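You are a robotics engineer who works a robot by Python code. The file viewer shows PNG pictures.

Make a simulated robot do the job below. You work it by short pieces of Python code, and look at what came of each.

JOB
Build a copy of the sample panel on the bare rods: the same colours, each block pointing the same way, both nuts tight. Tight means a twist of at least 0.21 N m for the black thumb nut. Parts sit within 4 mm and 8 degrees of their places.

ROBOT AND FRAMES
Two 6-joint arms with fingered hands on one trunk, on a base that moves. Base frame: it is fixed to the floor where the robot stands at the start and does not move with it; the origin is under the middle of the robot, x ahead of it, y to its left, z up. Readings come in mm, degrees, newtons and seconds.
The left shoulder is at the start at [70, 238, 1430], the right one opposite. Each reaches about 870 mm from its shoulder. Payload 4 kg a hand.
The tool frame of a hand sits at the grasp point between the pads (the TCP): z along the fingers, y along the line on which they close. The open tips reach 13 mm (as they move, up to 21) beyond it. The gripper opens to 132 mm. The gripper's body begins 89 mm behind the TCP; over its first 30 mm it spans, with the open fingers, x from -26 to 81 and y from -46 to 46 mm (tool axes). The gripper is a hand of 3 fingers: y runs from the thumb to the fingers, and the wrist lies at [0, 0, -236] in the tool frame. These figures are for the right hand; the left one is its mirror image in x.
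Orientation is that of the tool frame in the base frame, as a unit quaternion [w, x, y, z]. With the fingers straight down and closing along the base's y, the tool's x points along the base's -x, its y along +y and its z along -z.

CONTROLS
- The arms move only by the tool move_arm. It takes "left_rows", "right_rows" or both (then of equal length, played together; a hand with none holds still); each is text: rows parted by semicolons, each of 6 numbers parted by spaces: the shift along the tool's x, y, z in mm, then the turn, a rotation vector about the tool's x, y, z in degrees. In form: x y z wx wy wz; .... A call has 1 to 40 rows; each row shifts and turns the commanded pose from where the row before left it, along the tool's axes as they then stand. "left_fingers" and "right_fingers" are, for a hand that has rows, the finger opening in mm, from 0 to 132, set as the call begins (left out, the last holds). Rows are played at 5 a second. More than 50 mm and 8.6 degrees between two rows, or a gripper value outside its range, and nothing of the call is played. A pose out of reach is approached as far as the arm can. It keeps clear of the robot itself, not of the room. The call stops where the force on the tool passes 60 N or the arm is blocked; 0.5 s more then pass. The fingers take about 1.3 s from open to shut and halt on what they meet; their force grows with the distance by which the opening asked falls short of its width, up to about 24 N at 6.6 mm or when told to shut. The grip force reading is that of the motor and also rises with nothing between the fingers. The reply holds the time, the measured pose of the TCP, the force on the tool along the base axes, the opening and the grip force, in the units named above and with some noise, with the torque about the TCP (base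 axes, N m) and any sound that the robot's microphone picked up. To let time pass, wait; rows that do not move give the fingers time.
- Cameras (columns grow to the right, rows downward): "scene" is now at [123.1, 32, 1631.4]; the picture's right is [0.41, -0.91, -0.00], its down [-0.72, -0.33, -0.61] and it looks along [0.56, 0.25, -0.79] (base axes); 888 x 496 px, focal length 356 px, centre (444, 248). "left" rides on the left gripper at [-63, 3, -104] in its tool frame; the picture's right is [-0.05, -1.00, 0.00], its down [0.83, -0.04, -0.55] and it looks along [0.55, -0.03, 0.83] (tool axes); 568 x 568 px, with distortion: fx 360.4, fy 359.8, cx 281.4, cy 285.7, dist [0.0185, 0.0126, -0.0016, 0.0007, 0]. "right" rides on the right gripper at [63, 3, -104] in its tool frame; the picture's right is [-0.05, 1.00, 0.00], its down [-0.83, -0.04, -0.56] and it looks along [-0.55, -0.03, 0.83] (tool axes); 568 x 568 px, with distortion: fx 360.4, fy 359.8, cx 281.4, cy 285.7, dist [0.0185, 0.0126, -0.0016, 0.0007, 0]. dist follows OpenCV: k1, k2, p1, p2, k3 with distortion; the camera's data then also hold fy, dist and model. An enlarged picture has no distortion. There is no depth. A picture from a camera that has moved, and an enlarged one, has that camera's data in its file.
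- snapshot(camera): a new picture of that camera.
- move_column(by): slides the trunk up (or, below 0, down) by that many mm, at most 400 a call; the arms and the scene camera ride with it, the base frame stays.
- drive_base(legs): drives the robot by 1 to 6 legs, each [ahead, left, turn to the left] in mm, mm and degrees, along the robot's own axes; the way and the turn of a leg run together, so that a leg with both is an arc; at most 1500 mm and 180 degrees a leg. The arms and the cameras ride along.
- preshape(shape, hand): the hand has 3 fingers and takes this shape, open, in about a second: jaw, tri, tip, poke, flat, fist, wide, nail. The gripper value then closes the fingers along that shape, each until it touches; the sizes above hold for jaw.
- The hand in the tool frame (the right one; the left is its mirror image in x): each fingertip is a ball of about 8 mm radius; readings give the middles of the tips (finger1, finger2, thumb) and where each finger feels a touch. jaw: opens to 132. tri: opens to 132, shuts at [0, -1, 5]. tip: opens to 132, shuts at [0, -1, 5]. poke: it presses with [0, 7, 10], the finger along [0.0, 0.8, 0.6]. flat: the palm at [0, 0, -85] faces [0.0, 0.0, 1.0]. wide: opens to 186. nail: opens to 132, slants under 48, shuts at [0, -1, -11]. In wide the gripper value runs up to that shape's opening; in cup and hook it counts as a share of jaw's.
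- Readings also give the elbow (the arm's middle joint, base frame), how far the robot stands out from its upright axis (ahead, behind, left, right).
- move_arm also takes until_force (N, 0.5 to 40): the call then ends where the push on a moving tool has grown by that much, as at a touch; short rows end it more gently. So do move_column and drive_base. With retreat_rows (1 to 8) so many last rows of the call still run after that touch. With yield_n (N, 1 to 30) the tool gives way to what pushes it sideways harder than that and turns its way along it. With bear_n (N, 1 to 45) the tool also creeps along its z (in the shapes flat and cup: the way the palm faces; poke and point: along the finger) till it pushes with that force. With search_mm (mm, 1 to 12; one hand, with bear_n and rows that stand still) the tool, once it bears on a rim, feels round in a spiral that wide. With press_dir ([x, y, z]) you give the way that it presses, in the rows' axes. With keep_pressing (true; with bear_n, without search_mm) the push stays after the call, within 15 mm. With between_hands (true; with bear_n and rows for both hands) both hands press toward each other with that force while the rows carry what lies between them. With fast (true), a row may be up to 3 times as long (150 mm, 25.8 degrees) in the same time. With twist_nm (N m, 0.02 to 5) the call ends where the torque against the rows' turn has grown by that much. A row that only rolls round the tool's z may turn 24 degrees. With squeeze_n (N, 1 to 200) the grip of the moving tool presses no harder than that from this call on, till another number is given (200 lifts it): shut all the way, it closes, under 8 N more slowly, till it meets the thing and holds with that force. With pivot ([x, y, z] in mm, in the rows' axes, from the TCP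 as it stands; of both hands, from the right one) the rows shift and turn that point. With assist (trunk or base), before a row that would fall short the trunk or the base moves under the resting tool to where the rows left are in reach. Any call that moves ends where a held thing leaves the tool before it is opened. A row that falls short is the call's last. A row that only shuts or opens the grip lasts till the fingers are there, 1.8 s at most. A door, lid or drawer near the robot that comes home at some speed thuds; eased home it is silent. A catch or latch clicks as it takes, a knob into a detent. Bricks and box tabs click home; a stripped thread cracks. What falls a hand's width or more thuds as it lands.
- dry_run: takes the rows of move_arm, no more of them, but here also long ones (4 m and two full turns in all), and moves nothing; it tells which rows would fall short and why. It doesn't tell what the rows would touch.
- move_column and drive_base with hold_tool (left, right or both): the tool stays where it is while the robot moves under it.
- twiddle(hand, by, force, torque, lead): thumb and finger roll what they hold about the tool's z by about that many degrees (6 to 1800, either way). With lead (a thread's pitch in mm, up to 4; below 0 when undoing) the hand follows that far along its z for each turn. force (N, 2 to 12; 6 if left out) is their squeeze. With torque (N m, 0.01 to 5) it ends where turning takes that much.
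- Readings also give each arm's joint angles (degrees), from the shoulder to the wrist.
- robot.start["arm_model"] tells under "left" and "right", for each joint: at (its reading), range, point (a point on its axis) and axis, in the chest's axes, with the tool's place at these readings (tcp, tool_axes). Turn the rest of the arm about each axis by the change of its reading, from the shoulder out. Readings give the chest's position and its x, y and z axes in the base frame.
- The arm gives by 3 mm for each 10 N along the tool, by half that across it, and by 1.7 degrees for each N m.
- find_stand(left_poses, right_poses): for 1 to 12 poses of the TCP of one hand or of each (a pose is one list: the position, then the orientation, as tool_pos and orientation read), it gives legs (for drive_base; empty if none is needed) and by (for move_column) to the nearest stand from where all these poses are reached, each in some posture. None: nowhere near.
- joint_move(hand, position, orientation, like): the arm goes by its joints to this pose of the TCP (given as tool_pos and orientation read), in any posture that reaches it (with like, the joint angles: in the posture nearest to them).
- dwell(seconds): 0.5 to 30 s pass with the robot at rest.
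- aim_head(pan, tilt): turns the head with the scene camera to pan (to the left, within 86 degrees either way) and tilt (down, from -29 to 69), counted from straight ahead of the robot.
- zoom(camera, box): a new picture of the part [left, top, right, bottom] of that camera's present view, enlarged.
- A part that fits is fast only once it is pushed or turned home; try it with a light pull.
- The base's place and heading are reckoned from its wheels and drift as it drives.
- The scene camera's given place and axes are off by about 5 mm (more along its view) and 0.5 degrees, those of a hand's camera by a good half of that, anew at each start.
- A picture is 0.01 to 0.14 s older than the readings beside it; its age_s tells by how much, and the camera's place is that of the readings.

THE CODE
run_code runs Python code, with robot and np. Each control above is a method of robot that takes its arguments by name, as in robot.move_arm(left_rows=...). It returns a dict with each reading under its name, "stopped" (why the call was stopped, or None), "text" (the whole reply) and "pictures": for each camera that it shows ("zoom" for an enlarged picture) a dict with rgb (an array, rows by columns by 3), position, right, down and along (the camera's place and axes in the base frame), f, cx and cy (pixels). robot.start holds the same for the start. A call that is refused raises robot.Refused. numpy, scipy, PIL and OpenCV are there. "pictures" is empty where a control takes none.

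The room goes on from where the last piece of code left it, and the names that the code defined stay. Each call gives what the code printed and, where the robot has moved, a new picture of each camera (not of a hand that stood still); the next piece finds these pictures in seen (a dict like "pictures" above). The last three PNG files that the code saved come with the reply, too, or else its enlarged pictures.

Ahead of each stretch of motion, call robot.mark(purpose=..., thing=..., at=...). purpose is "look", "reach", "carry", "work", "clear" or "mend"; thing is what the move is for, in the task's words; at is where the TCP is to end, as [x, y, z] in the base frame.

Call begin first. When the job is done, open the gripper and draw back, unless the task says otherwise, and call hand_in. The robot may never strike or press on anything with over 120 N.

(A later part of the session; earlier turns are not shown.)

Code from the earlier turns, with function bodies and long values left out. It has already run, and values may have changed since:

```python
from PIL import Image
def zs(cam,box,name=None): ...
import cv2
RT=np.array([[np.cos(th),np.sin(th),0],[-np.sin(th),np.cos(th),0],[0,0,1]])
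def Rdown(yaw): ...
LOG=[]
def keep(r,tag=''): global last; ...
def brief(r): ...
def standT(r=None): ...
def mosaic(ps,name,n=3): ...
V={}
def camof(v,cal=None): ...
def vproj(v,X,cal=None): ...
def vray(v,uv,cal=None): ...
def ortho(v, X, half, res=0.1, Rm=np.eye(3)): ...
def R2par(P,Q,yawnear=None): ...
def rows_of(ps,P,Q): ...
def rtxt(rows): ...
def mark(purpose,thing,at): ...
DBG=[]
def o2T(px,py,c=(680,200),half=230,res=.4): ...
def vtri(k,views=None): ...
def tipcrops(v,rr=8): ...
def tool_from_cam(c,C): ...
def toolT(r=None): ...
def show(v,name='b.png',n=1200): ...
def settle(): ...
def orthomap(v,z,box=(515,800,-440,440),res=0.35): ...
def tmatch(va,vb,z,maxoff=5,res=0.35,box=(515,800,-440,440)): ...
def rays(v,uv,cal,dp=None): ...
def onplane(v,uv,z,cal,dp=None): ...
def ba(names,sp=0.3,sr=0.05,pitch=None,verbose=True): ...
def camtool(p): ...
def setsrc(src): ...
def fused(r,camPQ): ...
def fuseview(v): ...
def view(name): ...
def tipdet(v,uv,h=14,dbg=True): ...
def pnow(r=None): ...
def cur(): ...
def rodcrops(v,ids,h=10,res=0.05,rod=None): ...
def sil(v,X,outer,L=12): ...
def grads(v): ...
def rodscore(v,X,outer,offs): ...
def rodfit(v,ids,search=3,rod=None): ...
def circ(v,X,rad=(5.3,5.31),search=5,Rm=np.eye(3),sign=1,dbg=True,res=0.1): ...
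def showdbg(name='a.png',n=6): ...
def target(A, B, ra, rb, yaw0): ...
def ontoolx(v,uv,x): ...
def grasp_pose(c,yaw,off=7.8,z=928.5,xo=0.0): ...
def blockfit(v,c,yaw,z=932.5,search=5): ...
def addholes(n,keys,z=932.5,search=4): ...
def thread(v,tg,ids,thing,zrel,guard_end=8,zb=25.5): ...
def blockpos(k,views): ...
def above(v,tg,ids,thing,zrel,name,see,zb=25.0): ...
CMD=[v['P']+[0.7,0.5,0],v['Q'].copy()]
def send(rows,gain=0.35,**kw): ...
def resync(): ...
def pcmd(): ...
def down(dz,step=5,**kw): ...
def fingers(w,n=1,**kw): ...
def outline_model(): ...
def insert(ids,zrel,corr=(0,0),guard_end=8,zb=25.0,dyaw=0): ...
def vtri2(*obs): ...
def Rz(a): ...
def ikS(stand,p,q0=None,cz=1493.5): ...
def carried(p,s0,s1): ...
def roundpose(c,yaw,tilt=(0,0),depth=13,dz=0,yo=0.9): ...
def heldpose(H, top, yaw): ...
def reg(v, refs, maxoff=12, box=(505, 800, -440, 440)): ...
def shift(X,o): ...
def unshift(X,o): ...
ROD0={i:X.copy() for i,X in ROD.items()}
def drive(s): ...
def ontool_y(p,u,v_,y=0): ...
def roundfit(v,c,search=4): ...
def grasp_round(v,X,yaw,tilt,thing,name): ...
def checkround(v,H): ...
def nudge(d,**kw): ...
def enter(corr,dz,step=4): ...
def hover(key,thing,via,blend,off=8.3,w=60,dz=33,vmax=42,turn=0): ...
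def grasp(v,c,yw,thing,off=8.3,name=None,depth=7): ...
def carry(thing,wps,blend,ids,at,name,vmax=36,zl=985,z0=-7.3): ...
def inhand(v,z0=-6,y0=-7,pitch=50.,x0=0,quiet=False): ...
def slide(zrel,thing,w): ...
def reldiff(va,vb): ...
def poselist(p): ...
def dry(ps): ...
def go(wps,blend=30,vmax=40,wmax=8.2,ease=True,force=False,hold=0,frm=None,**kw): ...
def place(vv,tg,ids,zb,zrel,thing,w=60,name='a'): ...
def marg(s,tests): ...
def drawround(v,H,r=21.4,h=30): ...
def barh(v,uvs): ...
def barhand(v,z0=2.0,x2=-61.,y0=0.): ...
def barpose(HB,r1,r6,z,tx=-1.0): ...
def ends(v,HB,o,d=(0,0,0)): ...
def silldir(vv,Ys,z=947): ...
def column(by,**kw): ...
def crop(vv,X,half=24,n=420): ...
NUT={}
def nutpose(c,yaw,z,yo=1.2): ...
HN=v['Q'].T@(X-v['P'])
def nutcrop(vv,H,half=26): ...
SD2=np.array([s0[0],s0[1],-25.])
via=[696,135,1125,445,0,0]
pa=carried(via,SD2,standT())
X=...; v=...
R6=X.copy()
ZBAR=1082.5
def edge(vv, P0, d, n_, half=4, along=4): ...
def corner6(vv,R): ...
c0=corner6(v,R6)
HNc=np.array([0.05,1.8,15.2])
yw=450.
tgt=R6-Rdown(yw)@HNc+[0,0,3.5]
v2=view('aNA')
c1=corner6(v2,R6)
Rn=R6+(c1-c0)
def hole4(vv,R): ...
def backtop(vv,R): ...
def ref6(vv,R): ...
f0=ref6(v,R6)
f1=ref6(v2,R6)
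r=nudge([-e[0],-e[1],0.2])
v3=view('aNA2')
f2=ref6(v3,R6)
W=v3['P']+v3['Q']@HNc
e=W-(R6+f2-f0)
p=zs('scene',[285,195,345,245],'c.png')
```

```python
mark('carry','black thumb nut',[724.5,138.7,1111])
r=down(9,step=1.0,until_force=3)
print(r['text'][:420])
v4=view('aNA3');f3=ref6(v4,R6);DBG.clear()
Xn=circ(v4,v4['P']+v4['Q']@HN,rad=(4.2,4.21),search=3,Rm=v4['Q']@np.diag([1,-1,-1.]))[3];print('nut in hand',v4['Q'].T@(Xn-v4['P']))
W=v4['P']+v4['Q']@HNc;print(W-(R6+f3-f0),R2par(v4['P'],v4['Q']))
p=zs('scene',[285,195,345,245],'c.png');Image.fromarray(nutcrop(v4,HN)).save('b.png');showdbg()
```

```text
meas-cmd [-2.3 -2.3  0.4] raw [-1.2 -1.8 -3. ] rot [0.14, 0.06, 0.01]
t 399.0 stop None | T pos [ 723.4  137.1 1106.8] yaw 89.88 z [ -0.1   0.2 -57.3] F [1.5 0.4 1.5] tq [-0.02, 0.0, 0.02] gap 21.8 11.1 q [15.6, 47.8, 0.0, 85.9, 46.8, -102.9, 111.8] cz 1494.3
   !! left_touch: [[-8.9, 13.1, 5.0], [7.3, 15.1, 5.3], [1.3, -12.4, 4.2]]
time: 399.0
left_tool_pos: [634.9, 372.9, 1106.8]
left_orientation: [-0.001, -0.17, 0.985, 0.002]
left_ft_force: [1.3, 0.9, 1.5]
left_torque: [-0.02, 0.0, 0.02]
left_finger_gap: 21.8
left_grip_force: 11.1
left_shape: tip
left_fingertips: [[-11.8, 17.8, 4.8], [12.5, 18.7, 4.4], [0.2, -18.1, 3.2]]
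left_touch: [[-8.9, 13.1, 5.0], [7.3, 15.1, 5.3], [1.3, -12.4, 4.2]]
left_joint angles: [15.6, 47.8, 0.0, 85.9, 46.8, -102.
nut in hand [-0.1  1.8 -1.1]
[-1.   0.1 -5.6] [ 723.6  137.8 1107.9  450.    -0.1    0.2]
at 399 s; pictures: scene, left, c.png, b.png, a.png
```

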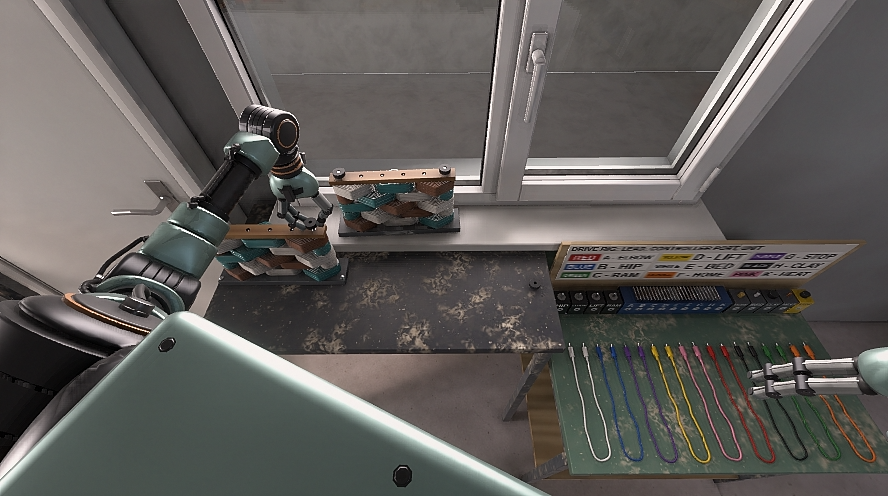

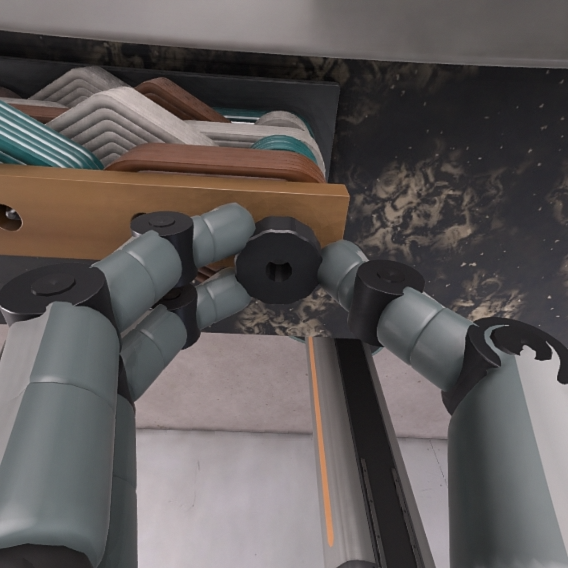

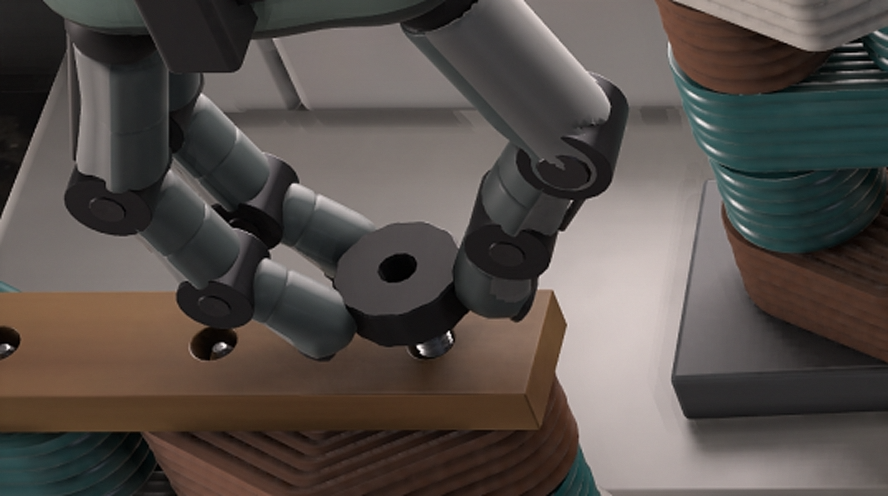

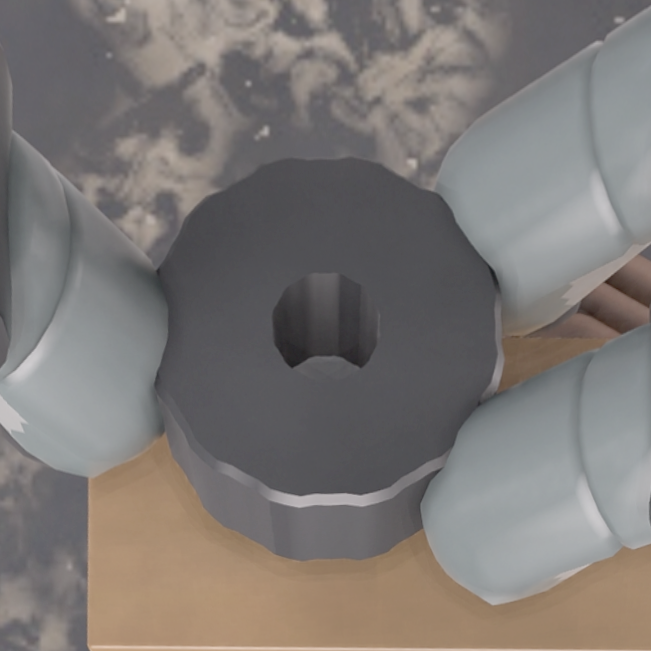

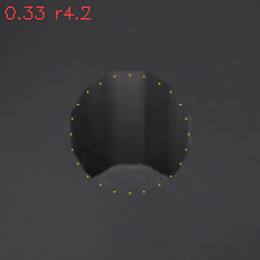

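```python
mark('work','black thumb nut',[724.5,139,1107])
r=nudge([0.9,0,0])
print(pnow())
rows=[np.array([0,0,0,0,0,a]) for a in [0,8,16]+[22]*10+[12]]
try:
    r=keep(robot.move_arm(left_rows=rtxt(rows),bear_n=3,pivot=[0.05,1.8,0],twist_nm=0.15))
except robot.Refused as ex: print('refused',ex)
settle();resync();brief(r);print(r['text'][:700])
v5=view('tNA1');print(R2par(v5['P'],v5['Q']))
p=zs('scene',[285,195,345,245],'c.png');Image.fromarray(nutcrop(v5,HN)).save('b.png')
```

```text
meas-cmd [-3.  -2.   0.4] raw [-2.1 -1.8 -3. ] rot [0.13, 0.06, 0.01]
t 399.3 stop None | T pos [ 723.4  137.1 1106.8] yaw 89.88 z [ -0.1   0.2 -57.3] F [ 0.8 -0.1 -0.3] tq [0.0, -0.03, 0.0] gap 21.8 10.7 q [15.6, 47.8, 0.0, 85.9, 46.8, -102.9, 111.8] cz 1494.3
   !! left_touch: [[-8.8, 13.0, 5.3], [7.3, 15.0, 5.5], [0.9, -12.4, 4.0]]
[ 723.6  137.8 1107.9  450.    -0.1    0.2]
t 403.2 stop None | T pos [ 725.7  140.6 1100.1] yaw -166.16 z [ -0.1  -0.1 -57.3] F [1.4 0.6 3.2] tq [0.02, -0.03, 0.06] gap 20.8 10.9 q [15.7, 47.5, 0.0, 84.4, 46.6, -101.9, -145.4] cz 1494.3
time: 403.2
left_tool_pos: [635.8, 377.0, 1100.1]
left_orientation: [0.001, 0.881, -0.473, 0.0]
left_ft_force: [1.1, 1.0, 3.2]
left_torque: [0.02, -0.03, 0.06]
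left_finger_gap: 20.8
left_grip_force: 10.9
left_shape: tip
left_fingertips: [[-11.8, 17.3, 5.1], [12.1, 17.7, 3.9], [0.0, -18.6, 3.9]]
left_touch: [[-9.0, 11.4, 5.1], [6.4, 13.9, 4.3], [1.2, -13.0, 3.8]]
left_joint angles: [15.7, 47.5, 0.0, 84.4, 46.6, -101.9, -145.4]
left_elbow: [323.3, 359.7, 1296.2]
right_tool_pos: [496.2, -493.4, 1225.8]
right_orientation: [0.0, 0.045, 0.999, 0.0]
right_ft_force: [-0.3, -0.1, 0.3]
right_torque: [0.02, -0.02, -0.02]
right_finger_gap: 131.7
right_grip_force: 0.1
right_shape: jaw
right_fingertips: [
[ 725.8  139.8 1101.1  193.8   -0.1   -0.1]
at 403 s; pictures: scene, left, c.png, b.png
```

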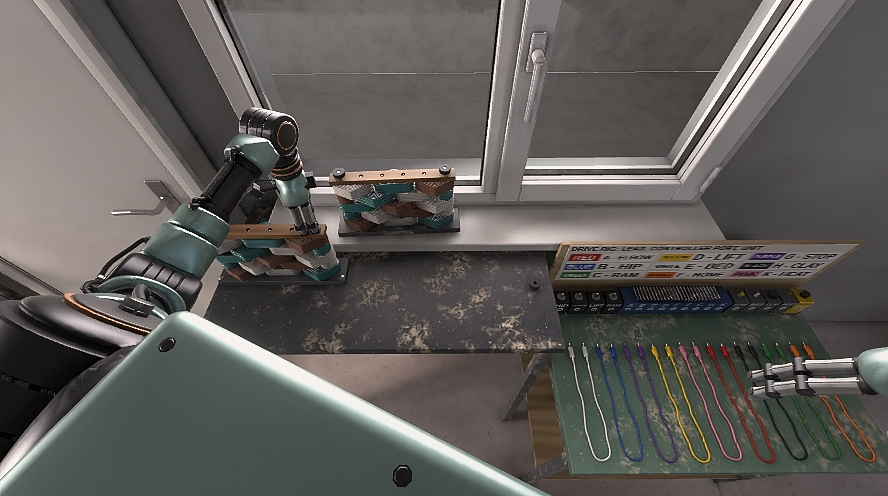

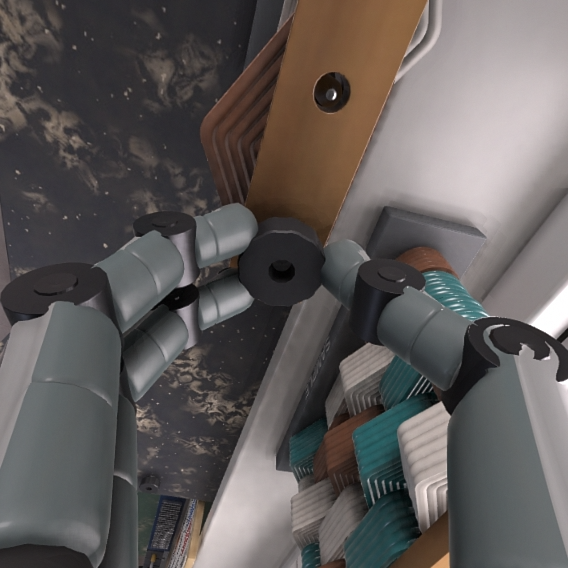

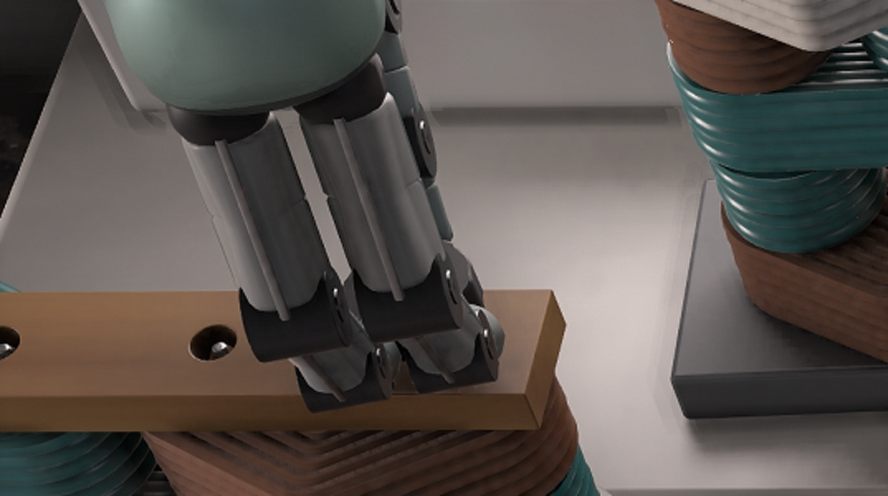

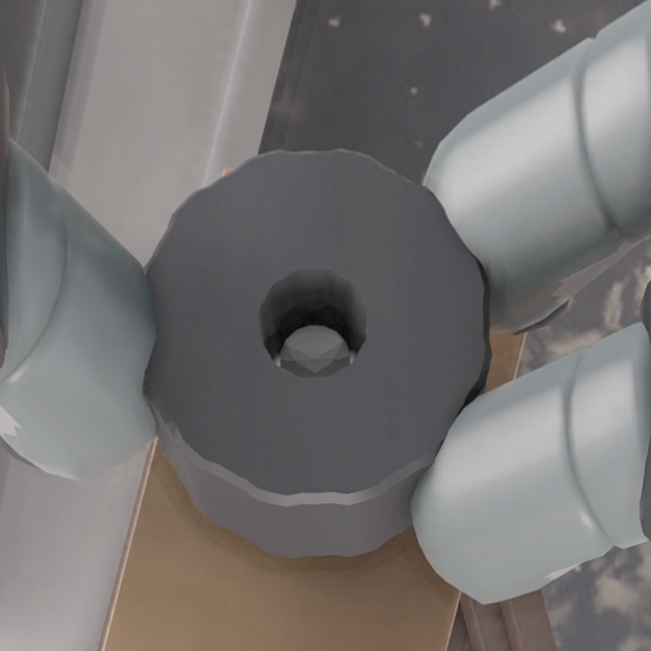

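```python
mark('work','black thumb nut',[725.8,139.8,1097.8])
r=keep(robot.twiddle(hand='left',by=1500,force=8,torque=0.28,lead=1.25))
print(r['text'][:1200]);print('STOP',r['stopped'])
settle();resync();brief(r)
v6=view('tNA2');print(R2par(v6['P'],v6['Q']))
p=zs('scene',[285,195,345,245],'c.png');Image.fromarray(nutcrop(v6,HN)).save('b.png')
```

```text
time: 471.8
left_tool_pos: [638.3, 375.8, 1096.5]
left_orientation: [-0.003, 0.878, -0.479, 0.003]
left_ft_force: [-0.1, 0.5, 0.1]
left_mean force: [0.03, 0.12, 0.39]
left_torque: [-0.02, 0.0, -0.02]
left_finger_gap: 29.2
left_grip_force: 0.0
left_shape: tip
left_fingertips: [[-11.9, 23.3, 6.7], [11.8, 23.9, 4.6], [-0.2, -24.1, 4.8]]
left_touch: [-, [15.9, 22.8, 14.3], -]
left_joint angles: [14.9, 47.4, 0.0, 84.5, 46.4, -100.5, -146.1]
left_elbow: [317.4, 362.5, 1296.4]
right_tool_pos: [496.1, -493.4, 1225.8]
right_orientation: [0.0, 0.045, 0.999, 0.0]
right_ft_force: [-0.2, 1.1, 0.2]
right_mean force: [-0.21, 0.04, -0.1]
right_torque: [0.01, 0.0, -0.01]
right_finger_gap: 131.7
right_grip_force: 0.0
right_shape: jaw
right_fingertips: [[11.9, 73.3, 5.1], [-12.3, 74.2, 5.5], [0.2, -74.6, 3.3]]
right_joint angles: [-27.9, 136.6, 0.0, 121.9, -63.8, 42.5, 122.4]
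right_elbow: [284.0, -570.3, 1686.3]
trunk travel left (down, up): [-940.0, 0.0]
robot x, y, heading: [121.8, -96.4, -5.6]
stands out: [529.0, 270.0, 591.0, 535.0]
chest position: [123.7, -96.6, 1494.3]
chest axes: [[0.9958, -0.0918, -0.0022], [0.0918, 0.9958, -0.0003], [0.0022, 0.0001, 1.0]]
head pan, tilt: [24.3, 52.3]
fingers
STOP None
t 471.8 stop None | T pos [ 727.6  138.6 1096.5] yaw -166.93 z [  0.5  -0.  -57.3] F [0.1 0.5 0.1] tq [-0.02, 0.0, -0.02] gap 29.2 0.0 q [14.9, 47.4, 0.0, 84.5, 46.4, -100.5, -146.1] cz 1494.3
[ 726.4  139.9 1096.3  193.     0.5   -0.1]
at 472 s; pictures: scene, left, c.png, b.png
```

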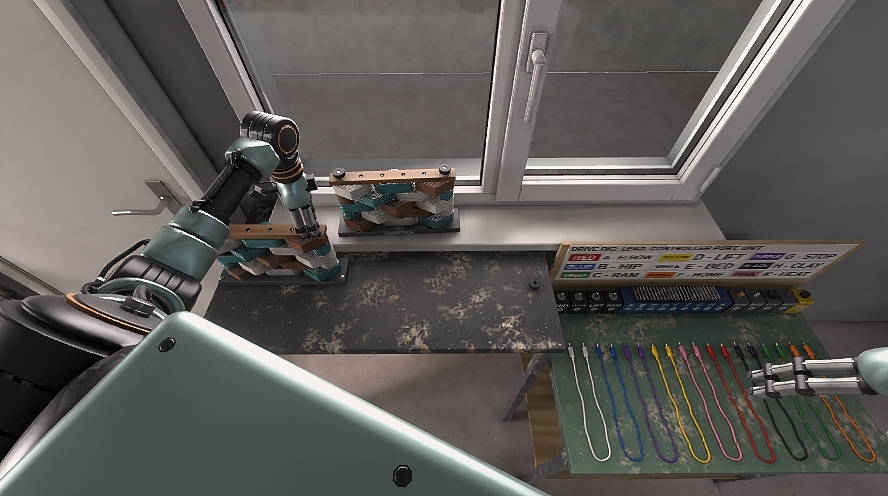

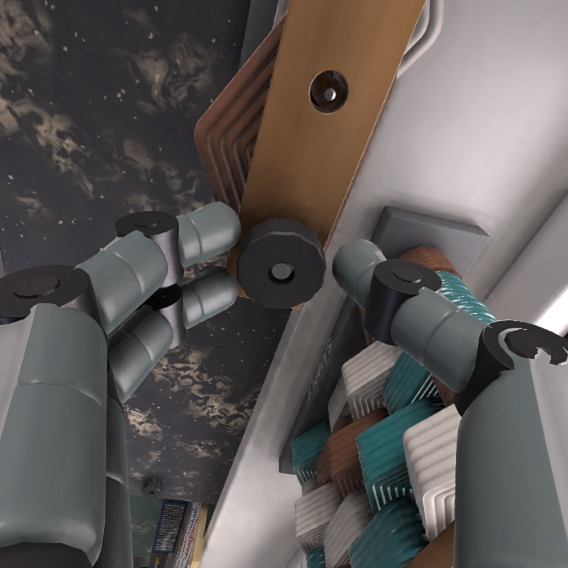

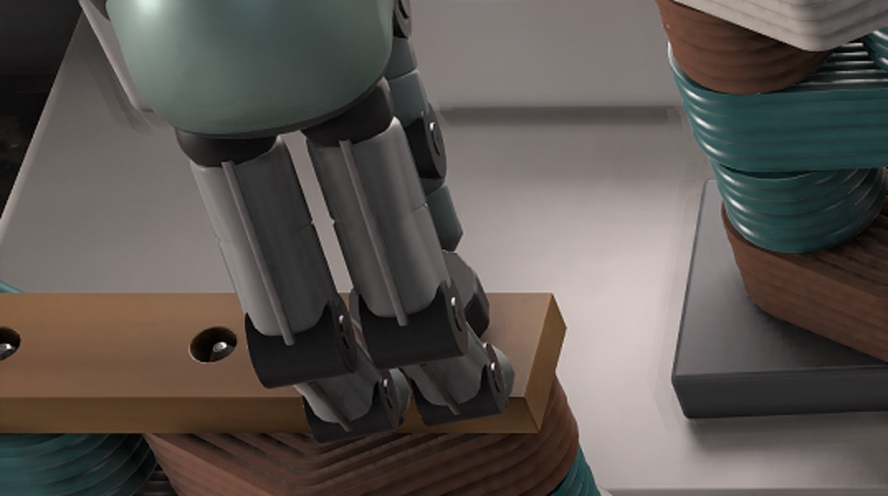

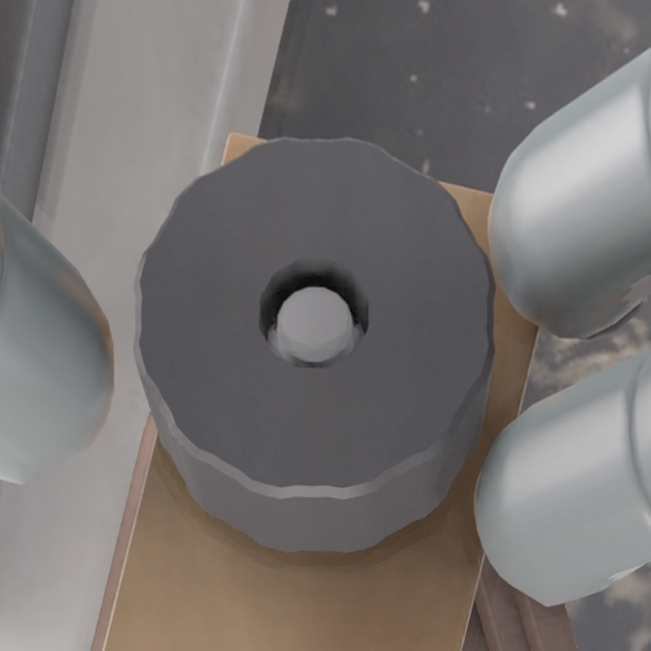

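```python
tw=[x for t,x in LOG if any('finger' in k and not k.startswith(('left','right')) for k in x.keys())][-1]
print(tw['text'][1180:]);print({k:tw[k] for k in tw if not k.startswith(('left','right')) and k not in('text','pictures')})
def nutfit(vv,X0):
    # nut top height from its size: outer edge radius known from the table view
    out=[]
    h=circ(vv,X0,rad=(4.2,4.21),search=3)[3];t=circ(vv,[X0[0],X0[1],1098.3],rad=(2.85,3.05),search=3,sign=-1)[3]
    c=camof(vv)[0];d=h-c;k=((t[:2]-c[:2])@d[:2])/(d[:2]@d[:2]);print('hole',h,'rod tip',t,'-> nut top z %.2f'%(c[2]+k*d[2]))
DBG.clear();nutfit(v6,[725.5,140,1098.7]);showdbg()
print(hole4(v6,R6), circ(v6,[R6[0],R6[1]+50,ZBAR],rad=(5.15,5.16),search=3)[3]);DBG.clear()
```

```text
[24.3, 52.3]
fingers rolled: 1080.0
strokes: 7
{'stopped': None, 'time': 471.8, 'trunk travel left (down, up)': [-940.0, 0.0], 'robot x, y, heading': [121.8, -96.4, -5.6], 'stands out': [529.0, 270.0, 591.0, 535.0], 'chest position': [123.7, -96.6, 1494.3], 'chest axes': [[0.9958, -0.0918, -0.0022], [0.0918, 0.9958, -0.0003], [0.0022, 0.0001, 1.0]], 'head pan, tilt': [24.3, 52.3], 'fingers rolled': 1080.0, 'strokes': 7}
hole [ 725.4  139.7 1098.7] rod tip [ 725.3  139.9 1098.3] -> nut top z 1099.03
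[ 729.8  244.4 1082.5] [ 724.8  190.5 1082.5]
at 472 s; pictures: a.png
```

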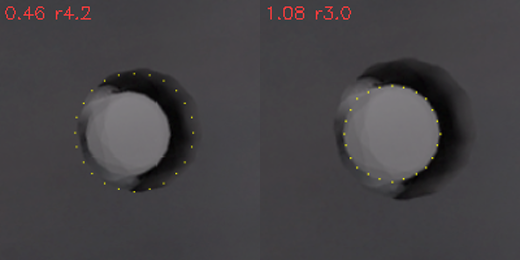

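```python
def roll(angs,piv,pre=None,**kw):
    rows=([] if pre is None else [np.r_[pre,0,0,0]])+[np.array([0,0,0,0,0,a]) for a in angs]
    r=keep(robot.move_arm(left_rows=rtxt(rows),pivot=[float(x) for x in piv],**kw));settle();resync();brief(r)
    for ln in r['text'].split('\n'):
        if any(w_ in ln.lower() for w_ in ('sound','heard','crack','thud','click','left_touch','micro','left_mean')): print('   !!',ln)
    return r
NC=np.array([725.4,139.8,1098.8]);t_=v6['Q'].T@(NC-v6['P']);print(t_)
mark('work','black thumb nut',[725.8,139.8,1097.8])
r=roll([-14,-23,-23,-23,-23,-14],[0,1.4,0],pre=[t_[0],t_[1]-1.4,-1.8])
v7=view('tNA3');DBG.clear();X=circ(v7,NC,rad=(4.2,4.21),search=3)[3];print(v7['Q'].T@(X-v7['P']),R2par(v7['P'],v7['Q']))
Image.fromarray(nutcrop(v7,HN)).save('b.png')
```

```text
[-0.1  0.9 -2.5]
t 473.7 stop None | T pos [ 724.1  140.7 1097.2] yaw -46.77 z [  0.6   0.1 -57.3] F [ 0.6 -0.3 -0.9] tq [-0.01, 0.06, -0.03] gap 29.0 0.2 q [14.0, 48.2, 0.0, 85.6, 47.1, -100.4, -25.2] cz 1494.3
[ 0.1  1.3 -1.6] [ 724.2  141.2 1097.2  313.2    0.6    0.1]
at 474 s; pictures: scene, left, b.png
```

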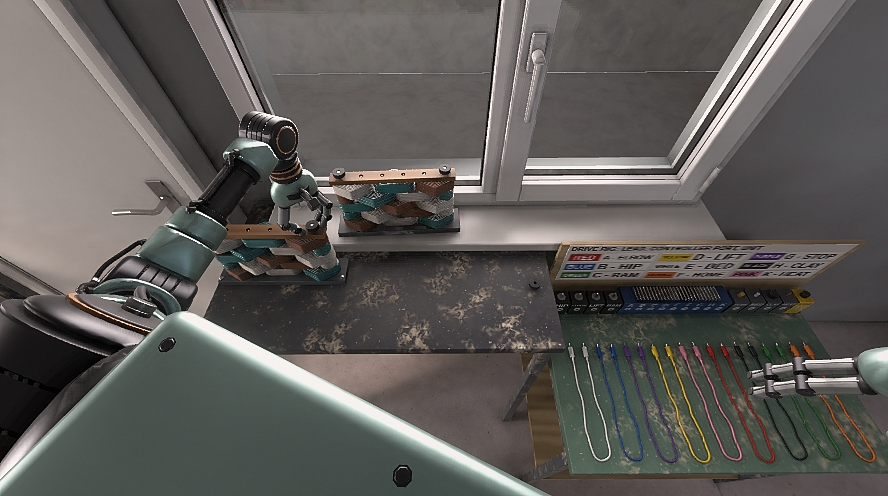

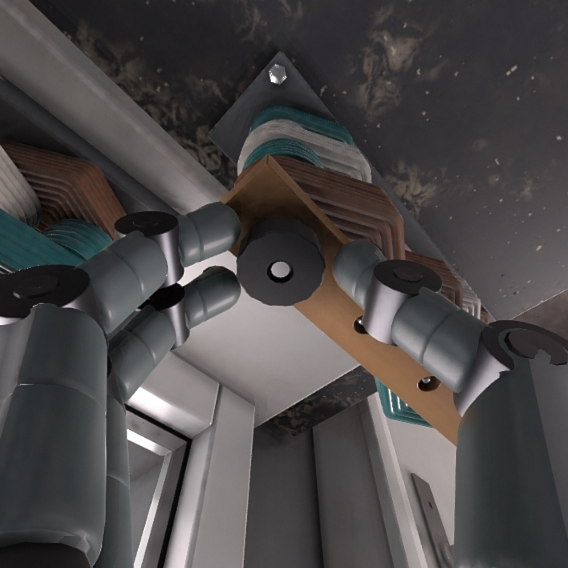

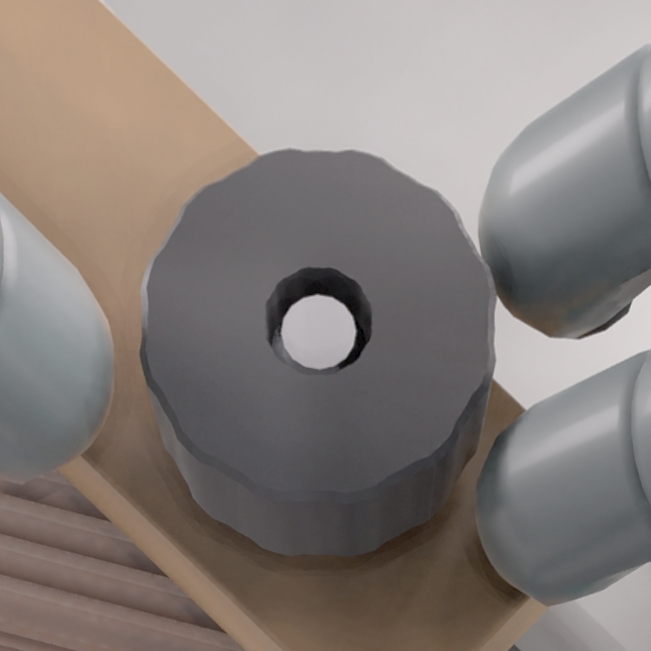

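```python
r=fingers(10,1,squeeze_n=18)
v8=view('tNA4');y0=R2par(v8['P'],v8['Q'])[3]
r=roll([4.0]*34,[0,1.5,0],twist_nm=0.26)
print(r['left_torque'],r['left_ft_force'])
v9=view('tNA5');print('turned',y0-R2par(v9['P'],v9['Q'])[3],R2par(v9['P'],v9['Q']))
mosaic([nutcrop(v8,HN),nutcrop(v9,HN)],'b.png',2)
```

```text
meas-cmd [ 0.3 -0.9 -0.1] raw [ 0.3 -0.9 -0.1] rot [-0.07, 0.02, -0.27]
t 475.5 stop None | T pos [ 724.2  140.7 1096.7] yaw -47.03 z [  0.4   0.1 -57.3] F [-3.1  0.   0.4] tq [-0.03, 0.0, -0.01] gap 18.3 18.2 q [14.3, 47.9, 0.0, 85.3, 46.9, -100.5, -25.7] cz 1493.0
   !! left_touch: [[-8.4, 13.0, 4.9], [8.3, 12.8, 5.6], [0.2, -11.7, 4.4]]
t 482.7 stop None | T pos [ 726.9  139.1 1096.1] yaw 177.23 z [  0.3  -0.2 -57.3] F [-2.1  0.1  0.2] tq [-0.03, 0.07, 0.04] gap 17.0 12.4 q [15.2, 47.5, 0.0, 84.4, 46.6, -100.9, -161.9] cz 1494.3
   !! left_touch: [[-8.3, 12.7, 5.6], [7.9, 13.1, 5.2], [0.2, -11.6, 4.9]]
[-0.03, 0.07, 0.04] [-2.0, -0.6, 0.2]
turned 135.6664899658899 [ 726.8  140.1 1097.2  177.3    0.3   -0.2]
at 483 s; pictures: scene, left, b.png
```

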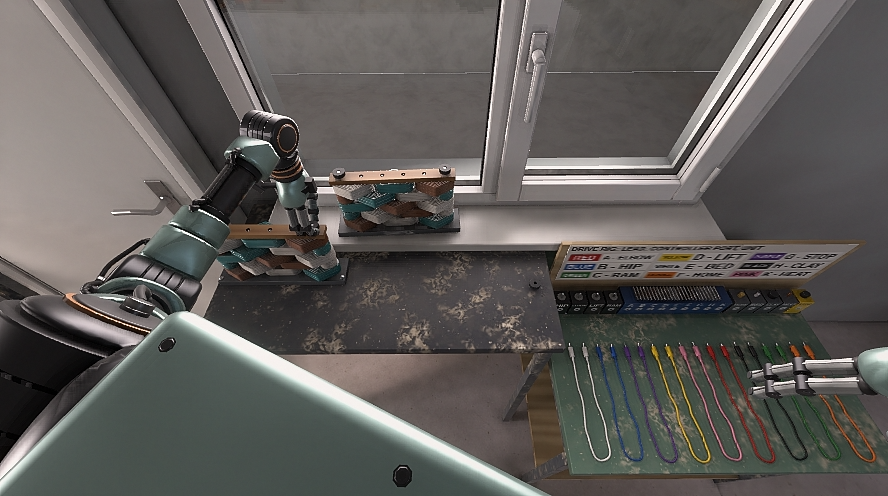

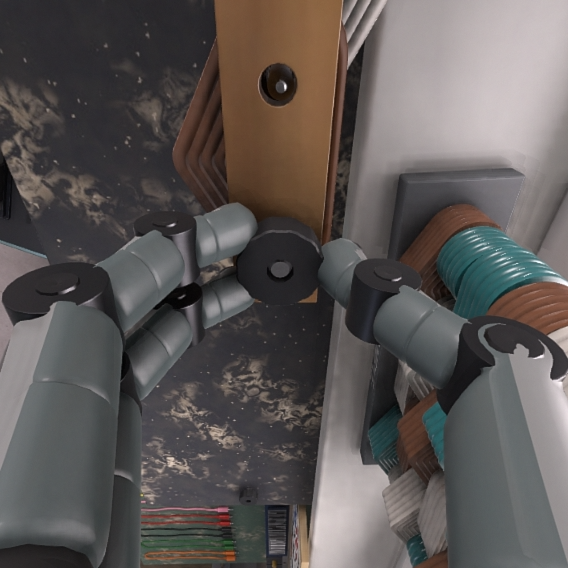

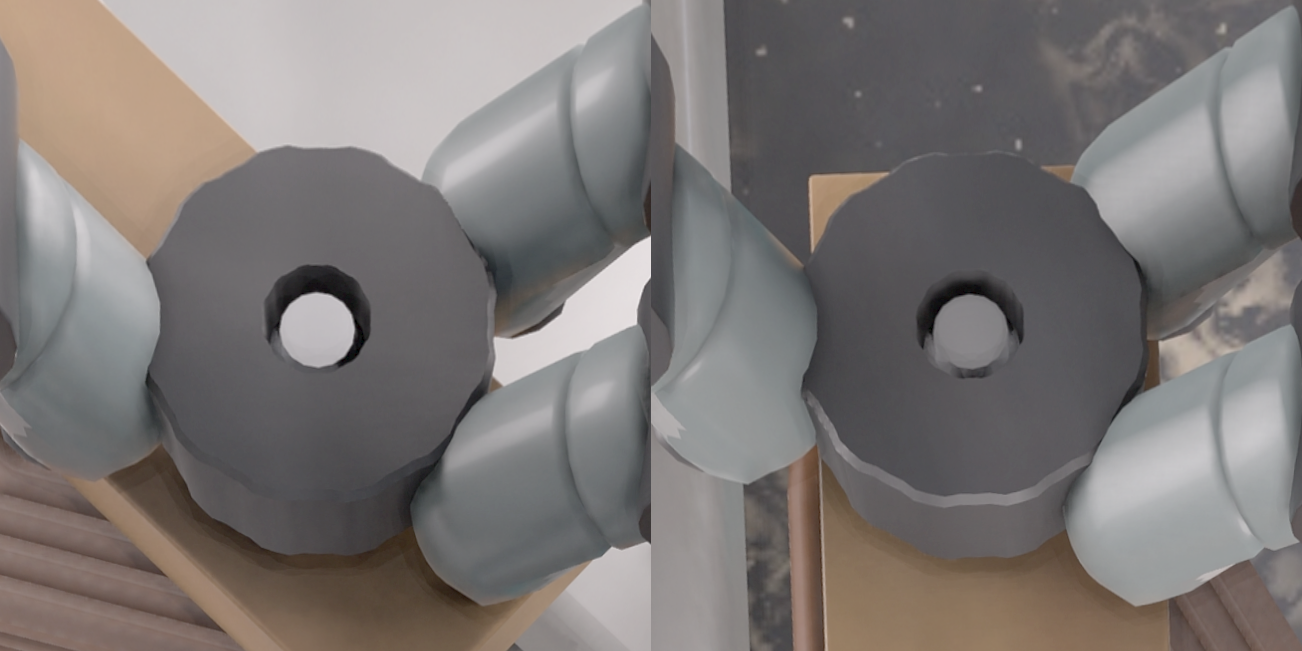

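```python
def rewind(deg,pre=(0,0,0),w=31):
    n=int(np.ceil((deg-24)/23.5));angs=[0,-12]+[-(deg-24)/n]*n+[-12]
    return roll(angs,[0,1.5,0],pre=list(pre),left_fingers=w)
r=rewind(240)
v7=view('tNA6');DBG.clear();X=circ(v7,NC-[0,0,0.3],rad=(4.2,4.21),search=3)[3];print(v7['Q'].T@(X-v7['P']),R2par(v7['P'],v7['Q']))
r=fingers(0,1,squeeze_n=18)
v8=view('tNA7');y0=R2par(v8['P'],v8['Q'])[3]
r=roll([6.0]*40,[0,1.5,0],twist_nm=0.25)
print(r['left_torque'],r['left_ft_force'])
v9=view('tNA8');print('turned',y0-R2par(v9['P'],v9['Q'])[3],R2par(v9['P'],v9['Q']))
mosaic([nutcrop(v8,HN),nutcrop(v9,HN)],'b.png',2)
```

```text
t 486.8 stop None | T pos [ 726.2  139.2 1098.9] yaw 57.2 z [  0.4  -0.3 -57.3] F [-0.3  0.1  0.3] tq [0.04, -0.01, 0.0] gap 32.1 0.0 q [14.9, 47.7, 0.0, 84.9, 47.0, -100.9, 78.3] cz 1494.3
[ 0.7 -0.   0.4] [ 726.3  140.1 1098.9  417.2    0.3   -0.3]
   meas-cmd [ 0.4 -0.  -0.2] raw [ 0.4 -0.  -0.2] rot [-0.06, -0.06, -0.23]
t 487.9 stop None | T pos [ 726.5  139.7 1098.7] yaw 56.97 z [  0.3  -0.4 -57.3] F [-0.2  0.9  0.1] tq [-0.02, -0.03, 0.04] gap 22.4 12.2 q [14.9, 47.7, 0.0, 84.9, 47.0, -100.8, 78.1] cz 1494.3
   !! left_touch: [[-8.1, 10.7, 4.8], [8.3, 12.4, 4.1], [1.3, -13.2, 3.9]]
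t 496.1 stop stopped in row 29 (left hand): the torque grew by the amount asked; the commanded pose is now the measured one | T pos [ 727.5  140.  1097.9] yaw -109.13 z [  0.6  -0.3 -57.3] F [ 2.3 -0.5 -0.5] tq [-0.04, 0.0, 0.1] gap 19.7 17.9 q [14.9, 47.8, 0.0, 84.8, 46.9, -100.5, -88.2] cz 1494.4
   !! left_touch: [[-7.9, 12.7, 4.5], [7.7, 9.9, 5.2], [0.6, -13.3, 4.4]]
[-0.04, 0.0, 0.1] [2.3, 0.3, -0.5]
turned 166.1292476044814 [ 727.6  140.  1098.7  250.8    0.7   -0.3]
at 496 s; pictures: scene, left, b.png
```

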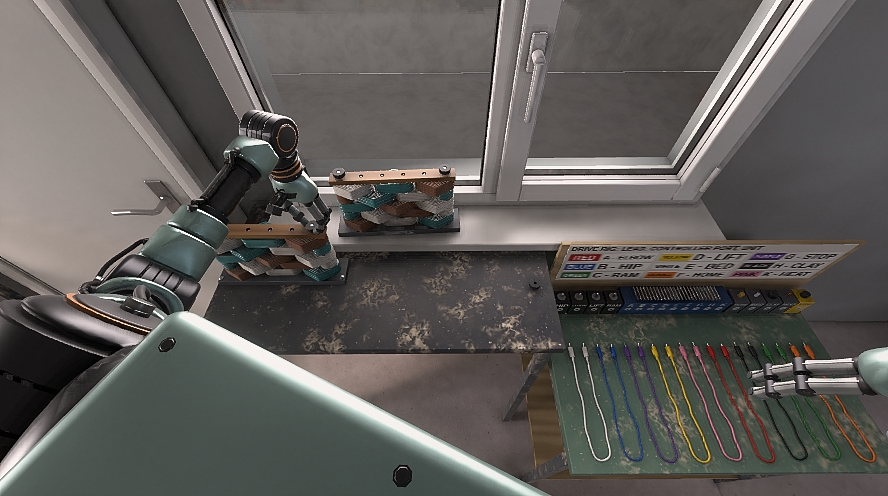

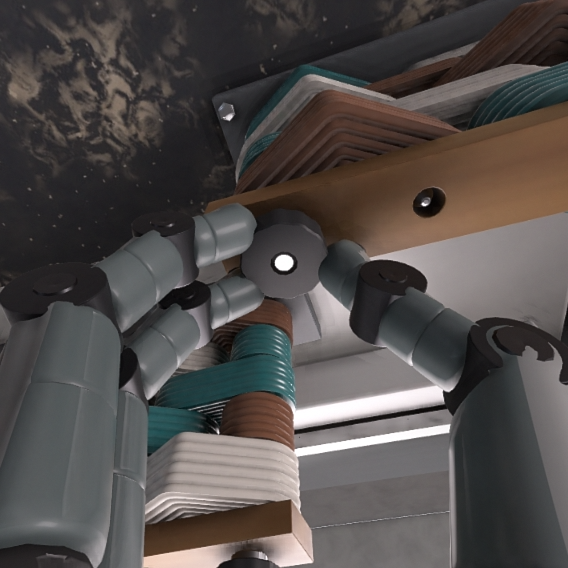

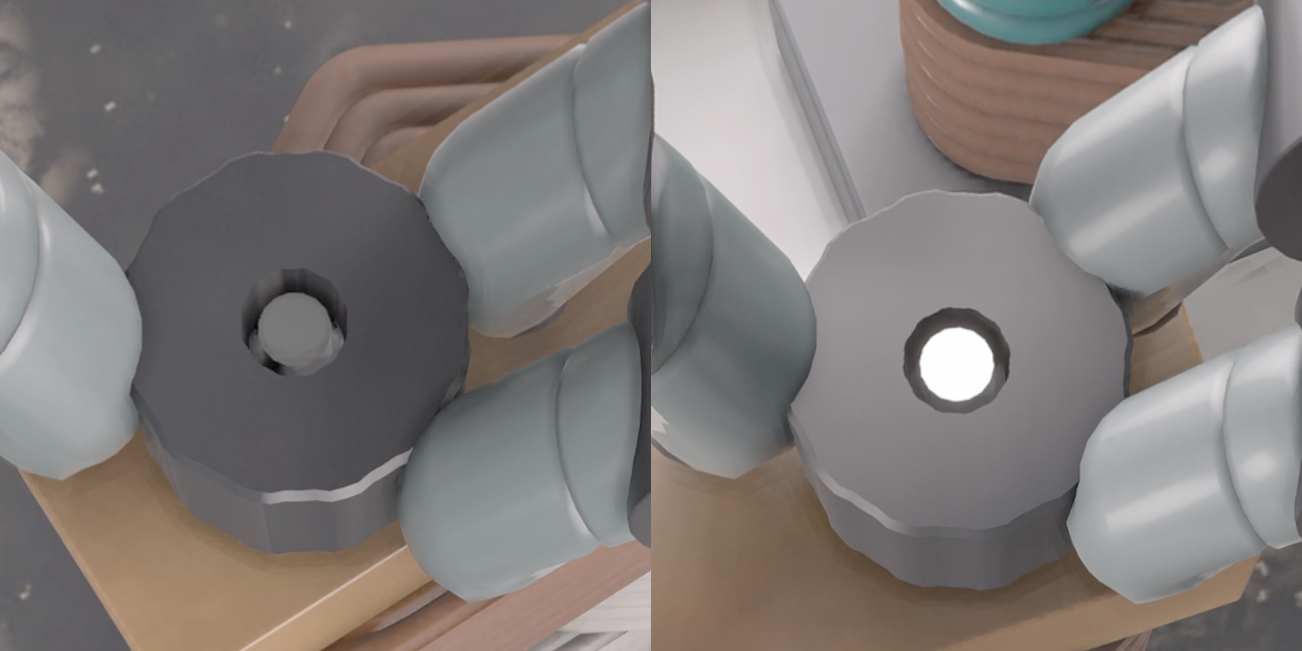

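```python
s_=robot.snapshot(camera='left');print([k for k in s_ if k!='pictures'][:14],s_.get('left_torque'),robot.snapshot(camera='left').get('left_torque'))
def twistnow(n=4):
    ts=[];fs=[]
    for i in range(n):
        s_=robot.snapshot(camera='left')
        if 'left_torque' not in s_: s_=keep(robot.dwell(seconds=0.5))
        ts.append(s_['left_torque']);fs.append(s_['left_ft_force'])
    return RT@np.mean(ts,0),RT@np.mean(fs,0)
NC=circ(v9,NC-[0,0,0.7],rad=(4.2,4.21),search=3)[3];DBG.clear();piv=v9['Q'].T@(NC-v9['P']);print(piv)
def nuttwist():
    tq,F=twistnow();P,Q=cur();d_=Q@piv/1000;t=tq[2]-(d_[0]*F[1]-d_[1]*F[0]);print('   twist about the nut %.3f (raw %.3f) F'%(t,tq[2]),F);return t
print(nuttwist())
Image.fromarray(np.zeros((8,8,3),np.uint8)).save('a.png')
```

```text
['stopped', 'text', 'taken'] None None
[-1.6  0.2  0.6]
   twist about the nut 0.131 (raw 0.130) F [ 2.  -0.1 -0.3]
0.13054891598513932
at 498 s; pictures: scene, a.png
```

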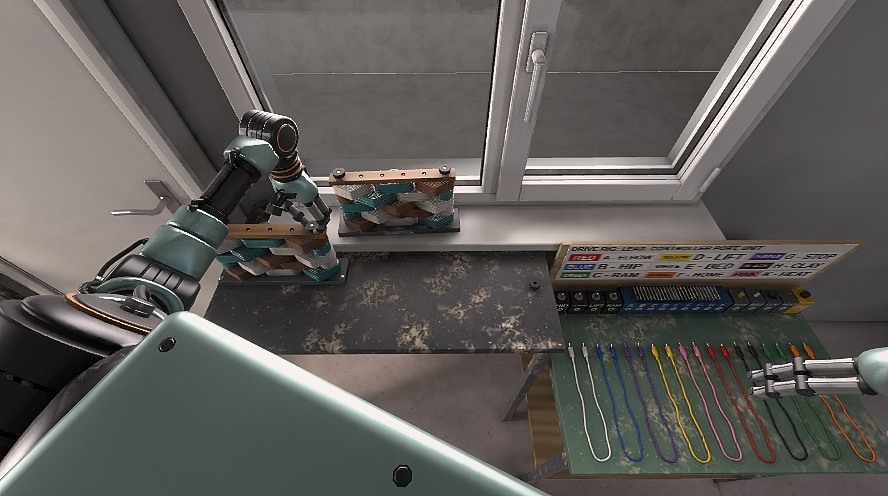

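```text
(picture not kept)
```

```python
def lobephase(vv,C0,z):
    o=ortho(vv,[C0[0],C0[1],z],18,0.05).astype(np.float32).mean(2);n=o.shape[0];c0=(n-1)/2
    an=np.radians(np.arange(0,360,1.));rs=np.arange(3.4,5.2,0.03)
    g=cv2.remap(cv2.GaussianBlur(o,(0,0),1.5),(c0-rs[None]*np.sin(an)[:,None]/0.05).astype(np.float32),(c0-rs[None]*np.cos(an)[:,None]/0.05).astype(np.float32),cv2.INTER_LINEAR)
    return o
tot=0
for k in range(7):
    r=keep(robot.move_arm(left_rows=rtxt([np.array([0,0,0,0,0,1.5])]*2),pivot=[float(piv[0]),float(piv[1]),0.]));tot+=3
    print(tot,r['left_torque'],r['left_ft_force'],r['left_joint angles'][-1],r['stopped'],[l for l in r['text'].split('\n') if 'sound' in l.lower()])
    if r['left_torque'][2]>=0.28: break
resync();t=nuttwist() if r['left_torque'][2]>=0.22 else None
v10=view('tNA9')
mosaic([(255*(ortho(x,NC,22,0.08)/255.)**0.55).astype(np.uint8) for x in (v9,v10)],'b.png',2)
```

```text
3 [-0.01, 0.01, 0.26] [2.3, 0.0, 0.1] -90.9 None []
6 [-0.01, -0.03, 0.3] [3.0, -0.8, -0.2] -93.8 None []
   twist about the nut 0.287 (raw 0.290) F [ 1.2 -2.5  0.2]
at 502 s; pictures: scene, left, b.png
```

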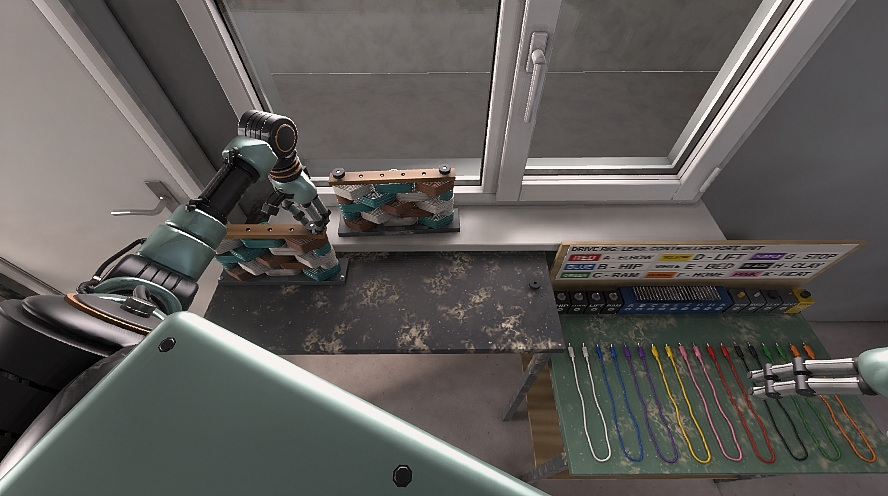

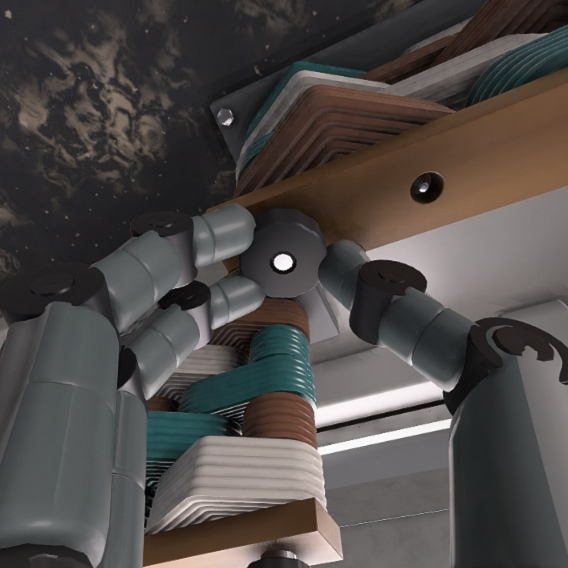

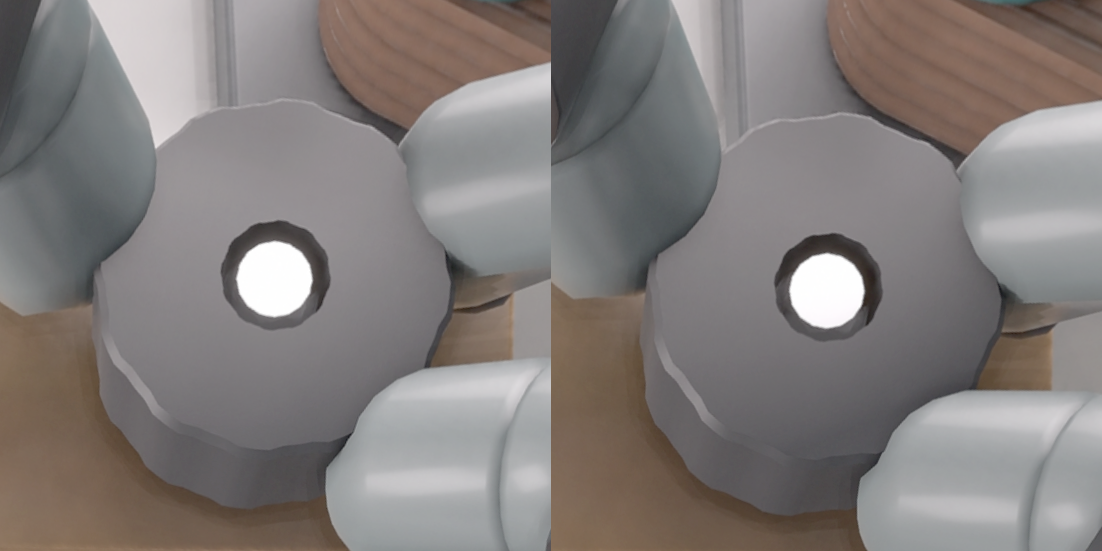

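```python
k=2040/1400
# sign's top left corner, for clearance
c_=vray(V['q2'],np.array([535,1155])*k);print([np.round(c_[0]+c_[1]*(z-c_[0][2])/c_[1][2]) for z in (930,950,970)])
mark('clear','black thumb nut',[726,140,1122])
r=fingers(42,1);resync()
s0=standT();SC4=np.array([s0[0],s0[1],-55.])
for p in ([660,-372,985,327],[679.4,-387.6,940,360],[679.4,-387.6,918,360]): print(p,np.round(ikS(SC4,p)[0]).tolist())
pa=carried([660,-372,985,327,0,0],SC4,s0);print(pa)
p=pcmd();print(p)
mark('reach','black thumb nut',[679.4,-387.6,918])
r=go([[p[0],p[1],1128,p[3]+10,0,0],[716,70,1118,p[3]+42,0,0],list(pa)],blend=14,vmax=30)
if not r['stopped']:
    r=drive(SC4)
    v=view('q5');OFF=reg(v,['far1','q1','q2','q3','q4'],12);v['off']=OFF.copy();ROD={i:shift(X,OFF) for i,X in ROD0.items()}
    DBG.clear();X=circ(v,shift(NUT['B'],OFF),rad=(4.2,4.21),search=6)[3];print(X,shift(NUT['B'],OFF));showdbg()
    show(v,'b.png',1100)
```

```text
[array([ 838., -497.,  930.]), array([ 805., -480.,  950.]), array([ 773., -463.,  970.])]
   meas-cmd [-0.2 -0.3  2.1] raw [-0.2 -0.3  2.1] rot [0.06, -0.08, -0.5]
t 502.9 stop None | T pos [ 727.6  140.1 1098.9] yaw -115.43 z [  0.7  -0.5 -57.3] F [ 0.1 -1.1 -0.2] tq [0.01, 0.0, -0.01] gap 42.4 0.0 q [14.7, 48.1, 0.0, 85.0, 47.5, -100.4, -94.2] cz 1493.8
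[660, -372, 985, 327] [21.0, 13.0, 76.0, 12.0, -97.0, 19.0]
[679.4, -387.6, 940, 360] [27.0, 11.0, 59.0, 10.0, -86.0, 49.0]
[679.4, -387.6, 918, 360] [28.0, 11.0, 53.0, 10.0, -81.0, 48.0]
[703.1 -54.2 985.  356.7   0.    0. ]
[ 727.   139.4 1100.   244.5    0.7   -0.5]
margins [ 81.7  35.6  53.4 116.1   4.8  82.6] rows 15 
   meas-cmd [ 1.8  3.8 -2.4] raw [ 1.8  3.8 -2.4] rot [0.47, 0.09, -0.17]
t 507.0 stop None | T pos [704.5 -50.1 983. ] yaw -3.44 z [ -0.1   0.5 -57.3] F [-0.7  0.7 -0.5] tq [0.02, -0.03, -0.05] gap 42.4 0.0 q [21.6, 12.9, 0.0, 74.2, 11.7, -96.4, 17.9] cz 1493.9
leg [  0.    0.  -29.7]
t 508.7 stop None | T pos [ 662.4 -367.5  983.6] yaw -33.02 z [  0.3   0.6 -57.3] F [-0.2  0.3 -0.3] tq [0.0, -0.05, 0.01] gap 42.4 0.0 q [21.7, 12.9, 0.0, 74.2, 11.6, -96.4, 17.9] cz 1493.8
stand [  85.9 -130.5  -54.6]
reg [0.48, 1.18, 0.01] n 128 of 140 sd [0.2 0.2] at [ 700.6 -275.8]
[ 680.3 -386.7  918.6] [ 679.9 -386.4  918.6]
at 509 s; pictures: scene, right, left, a.png, b.png
```

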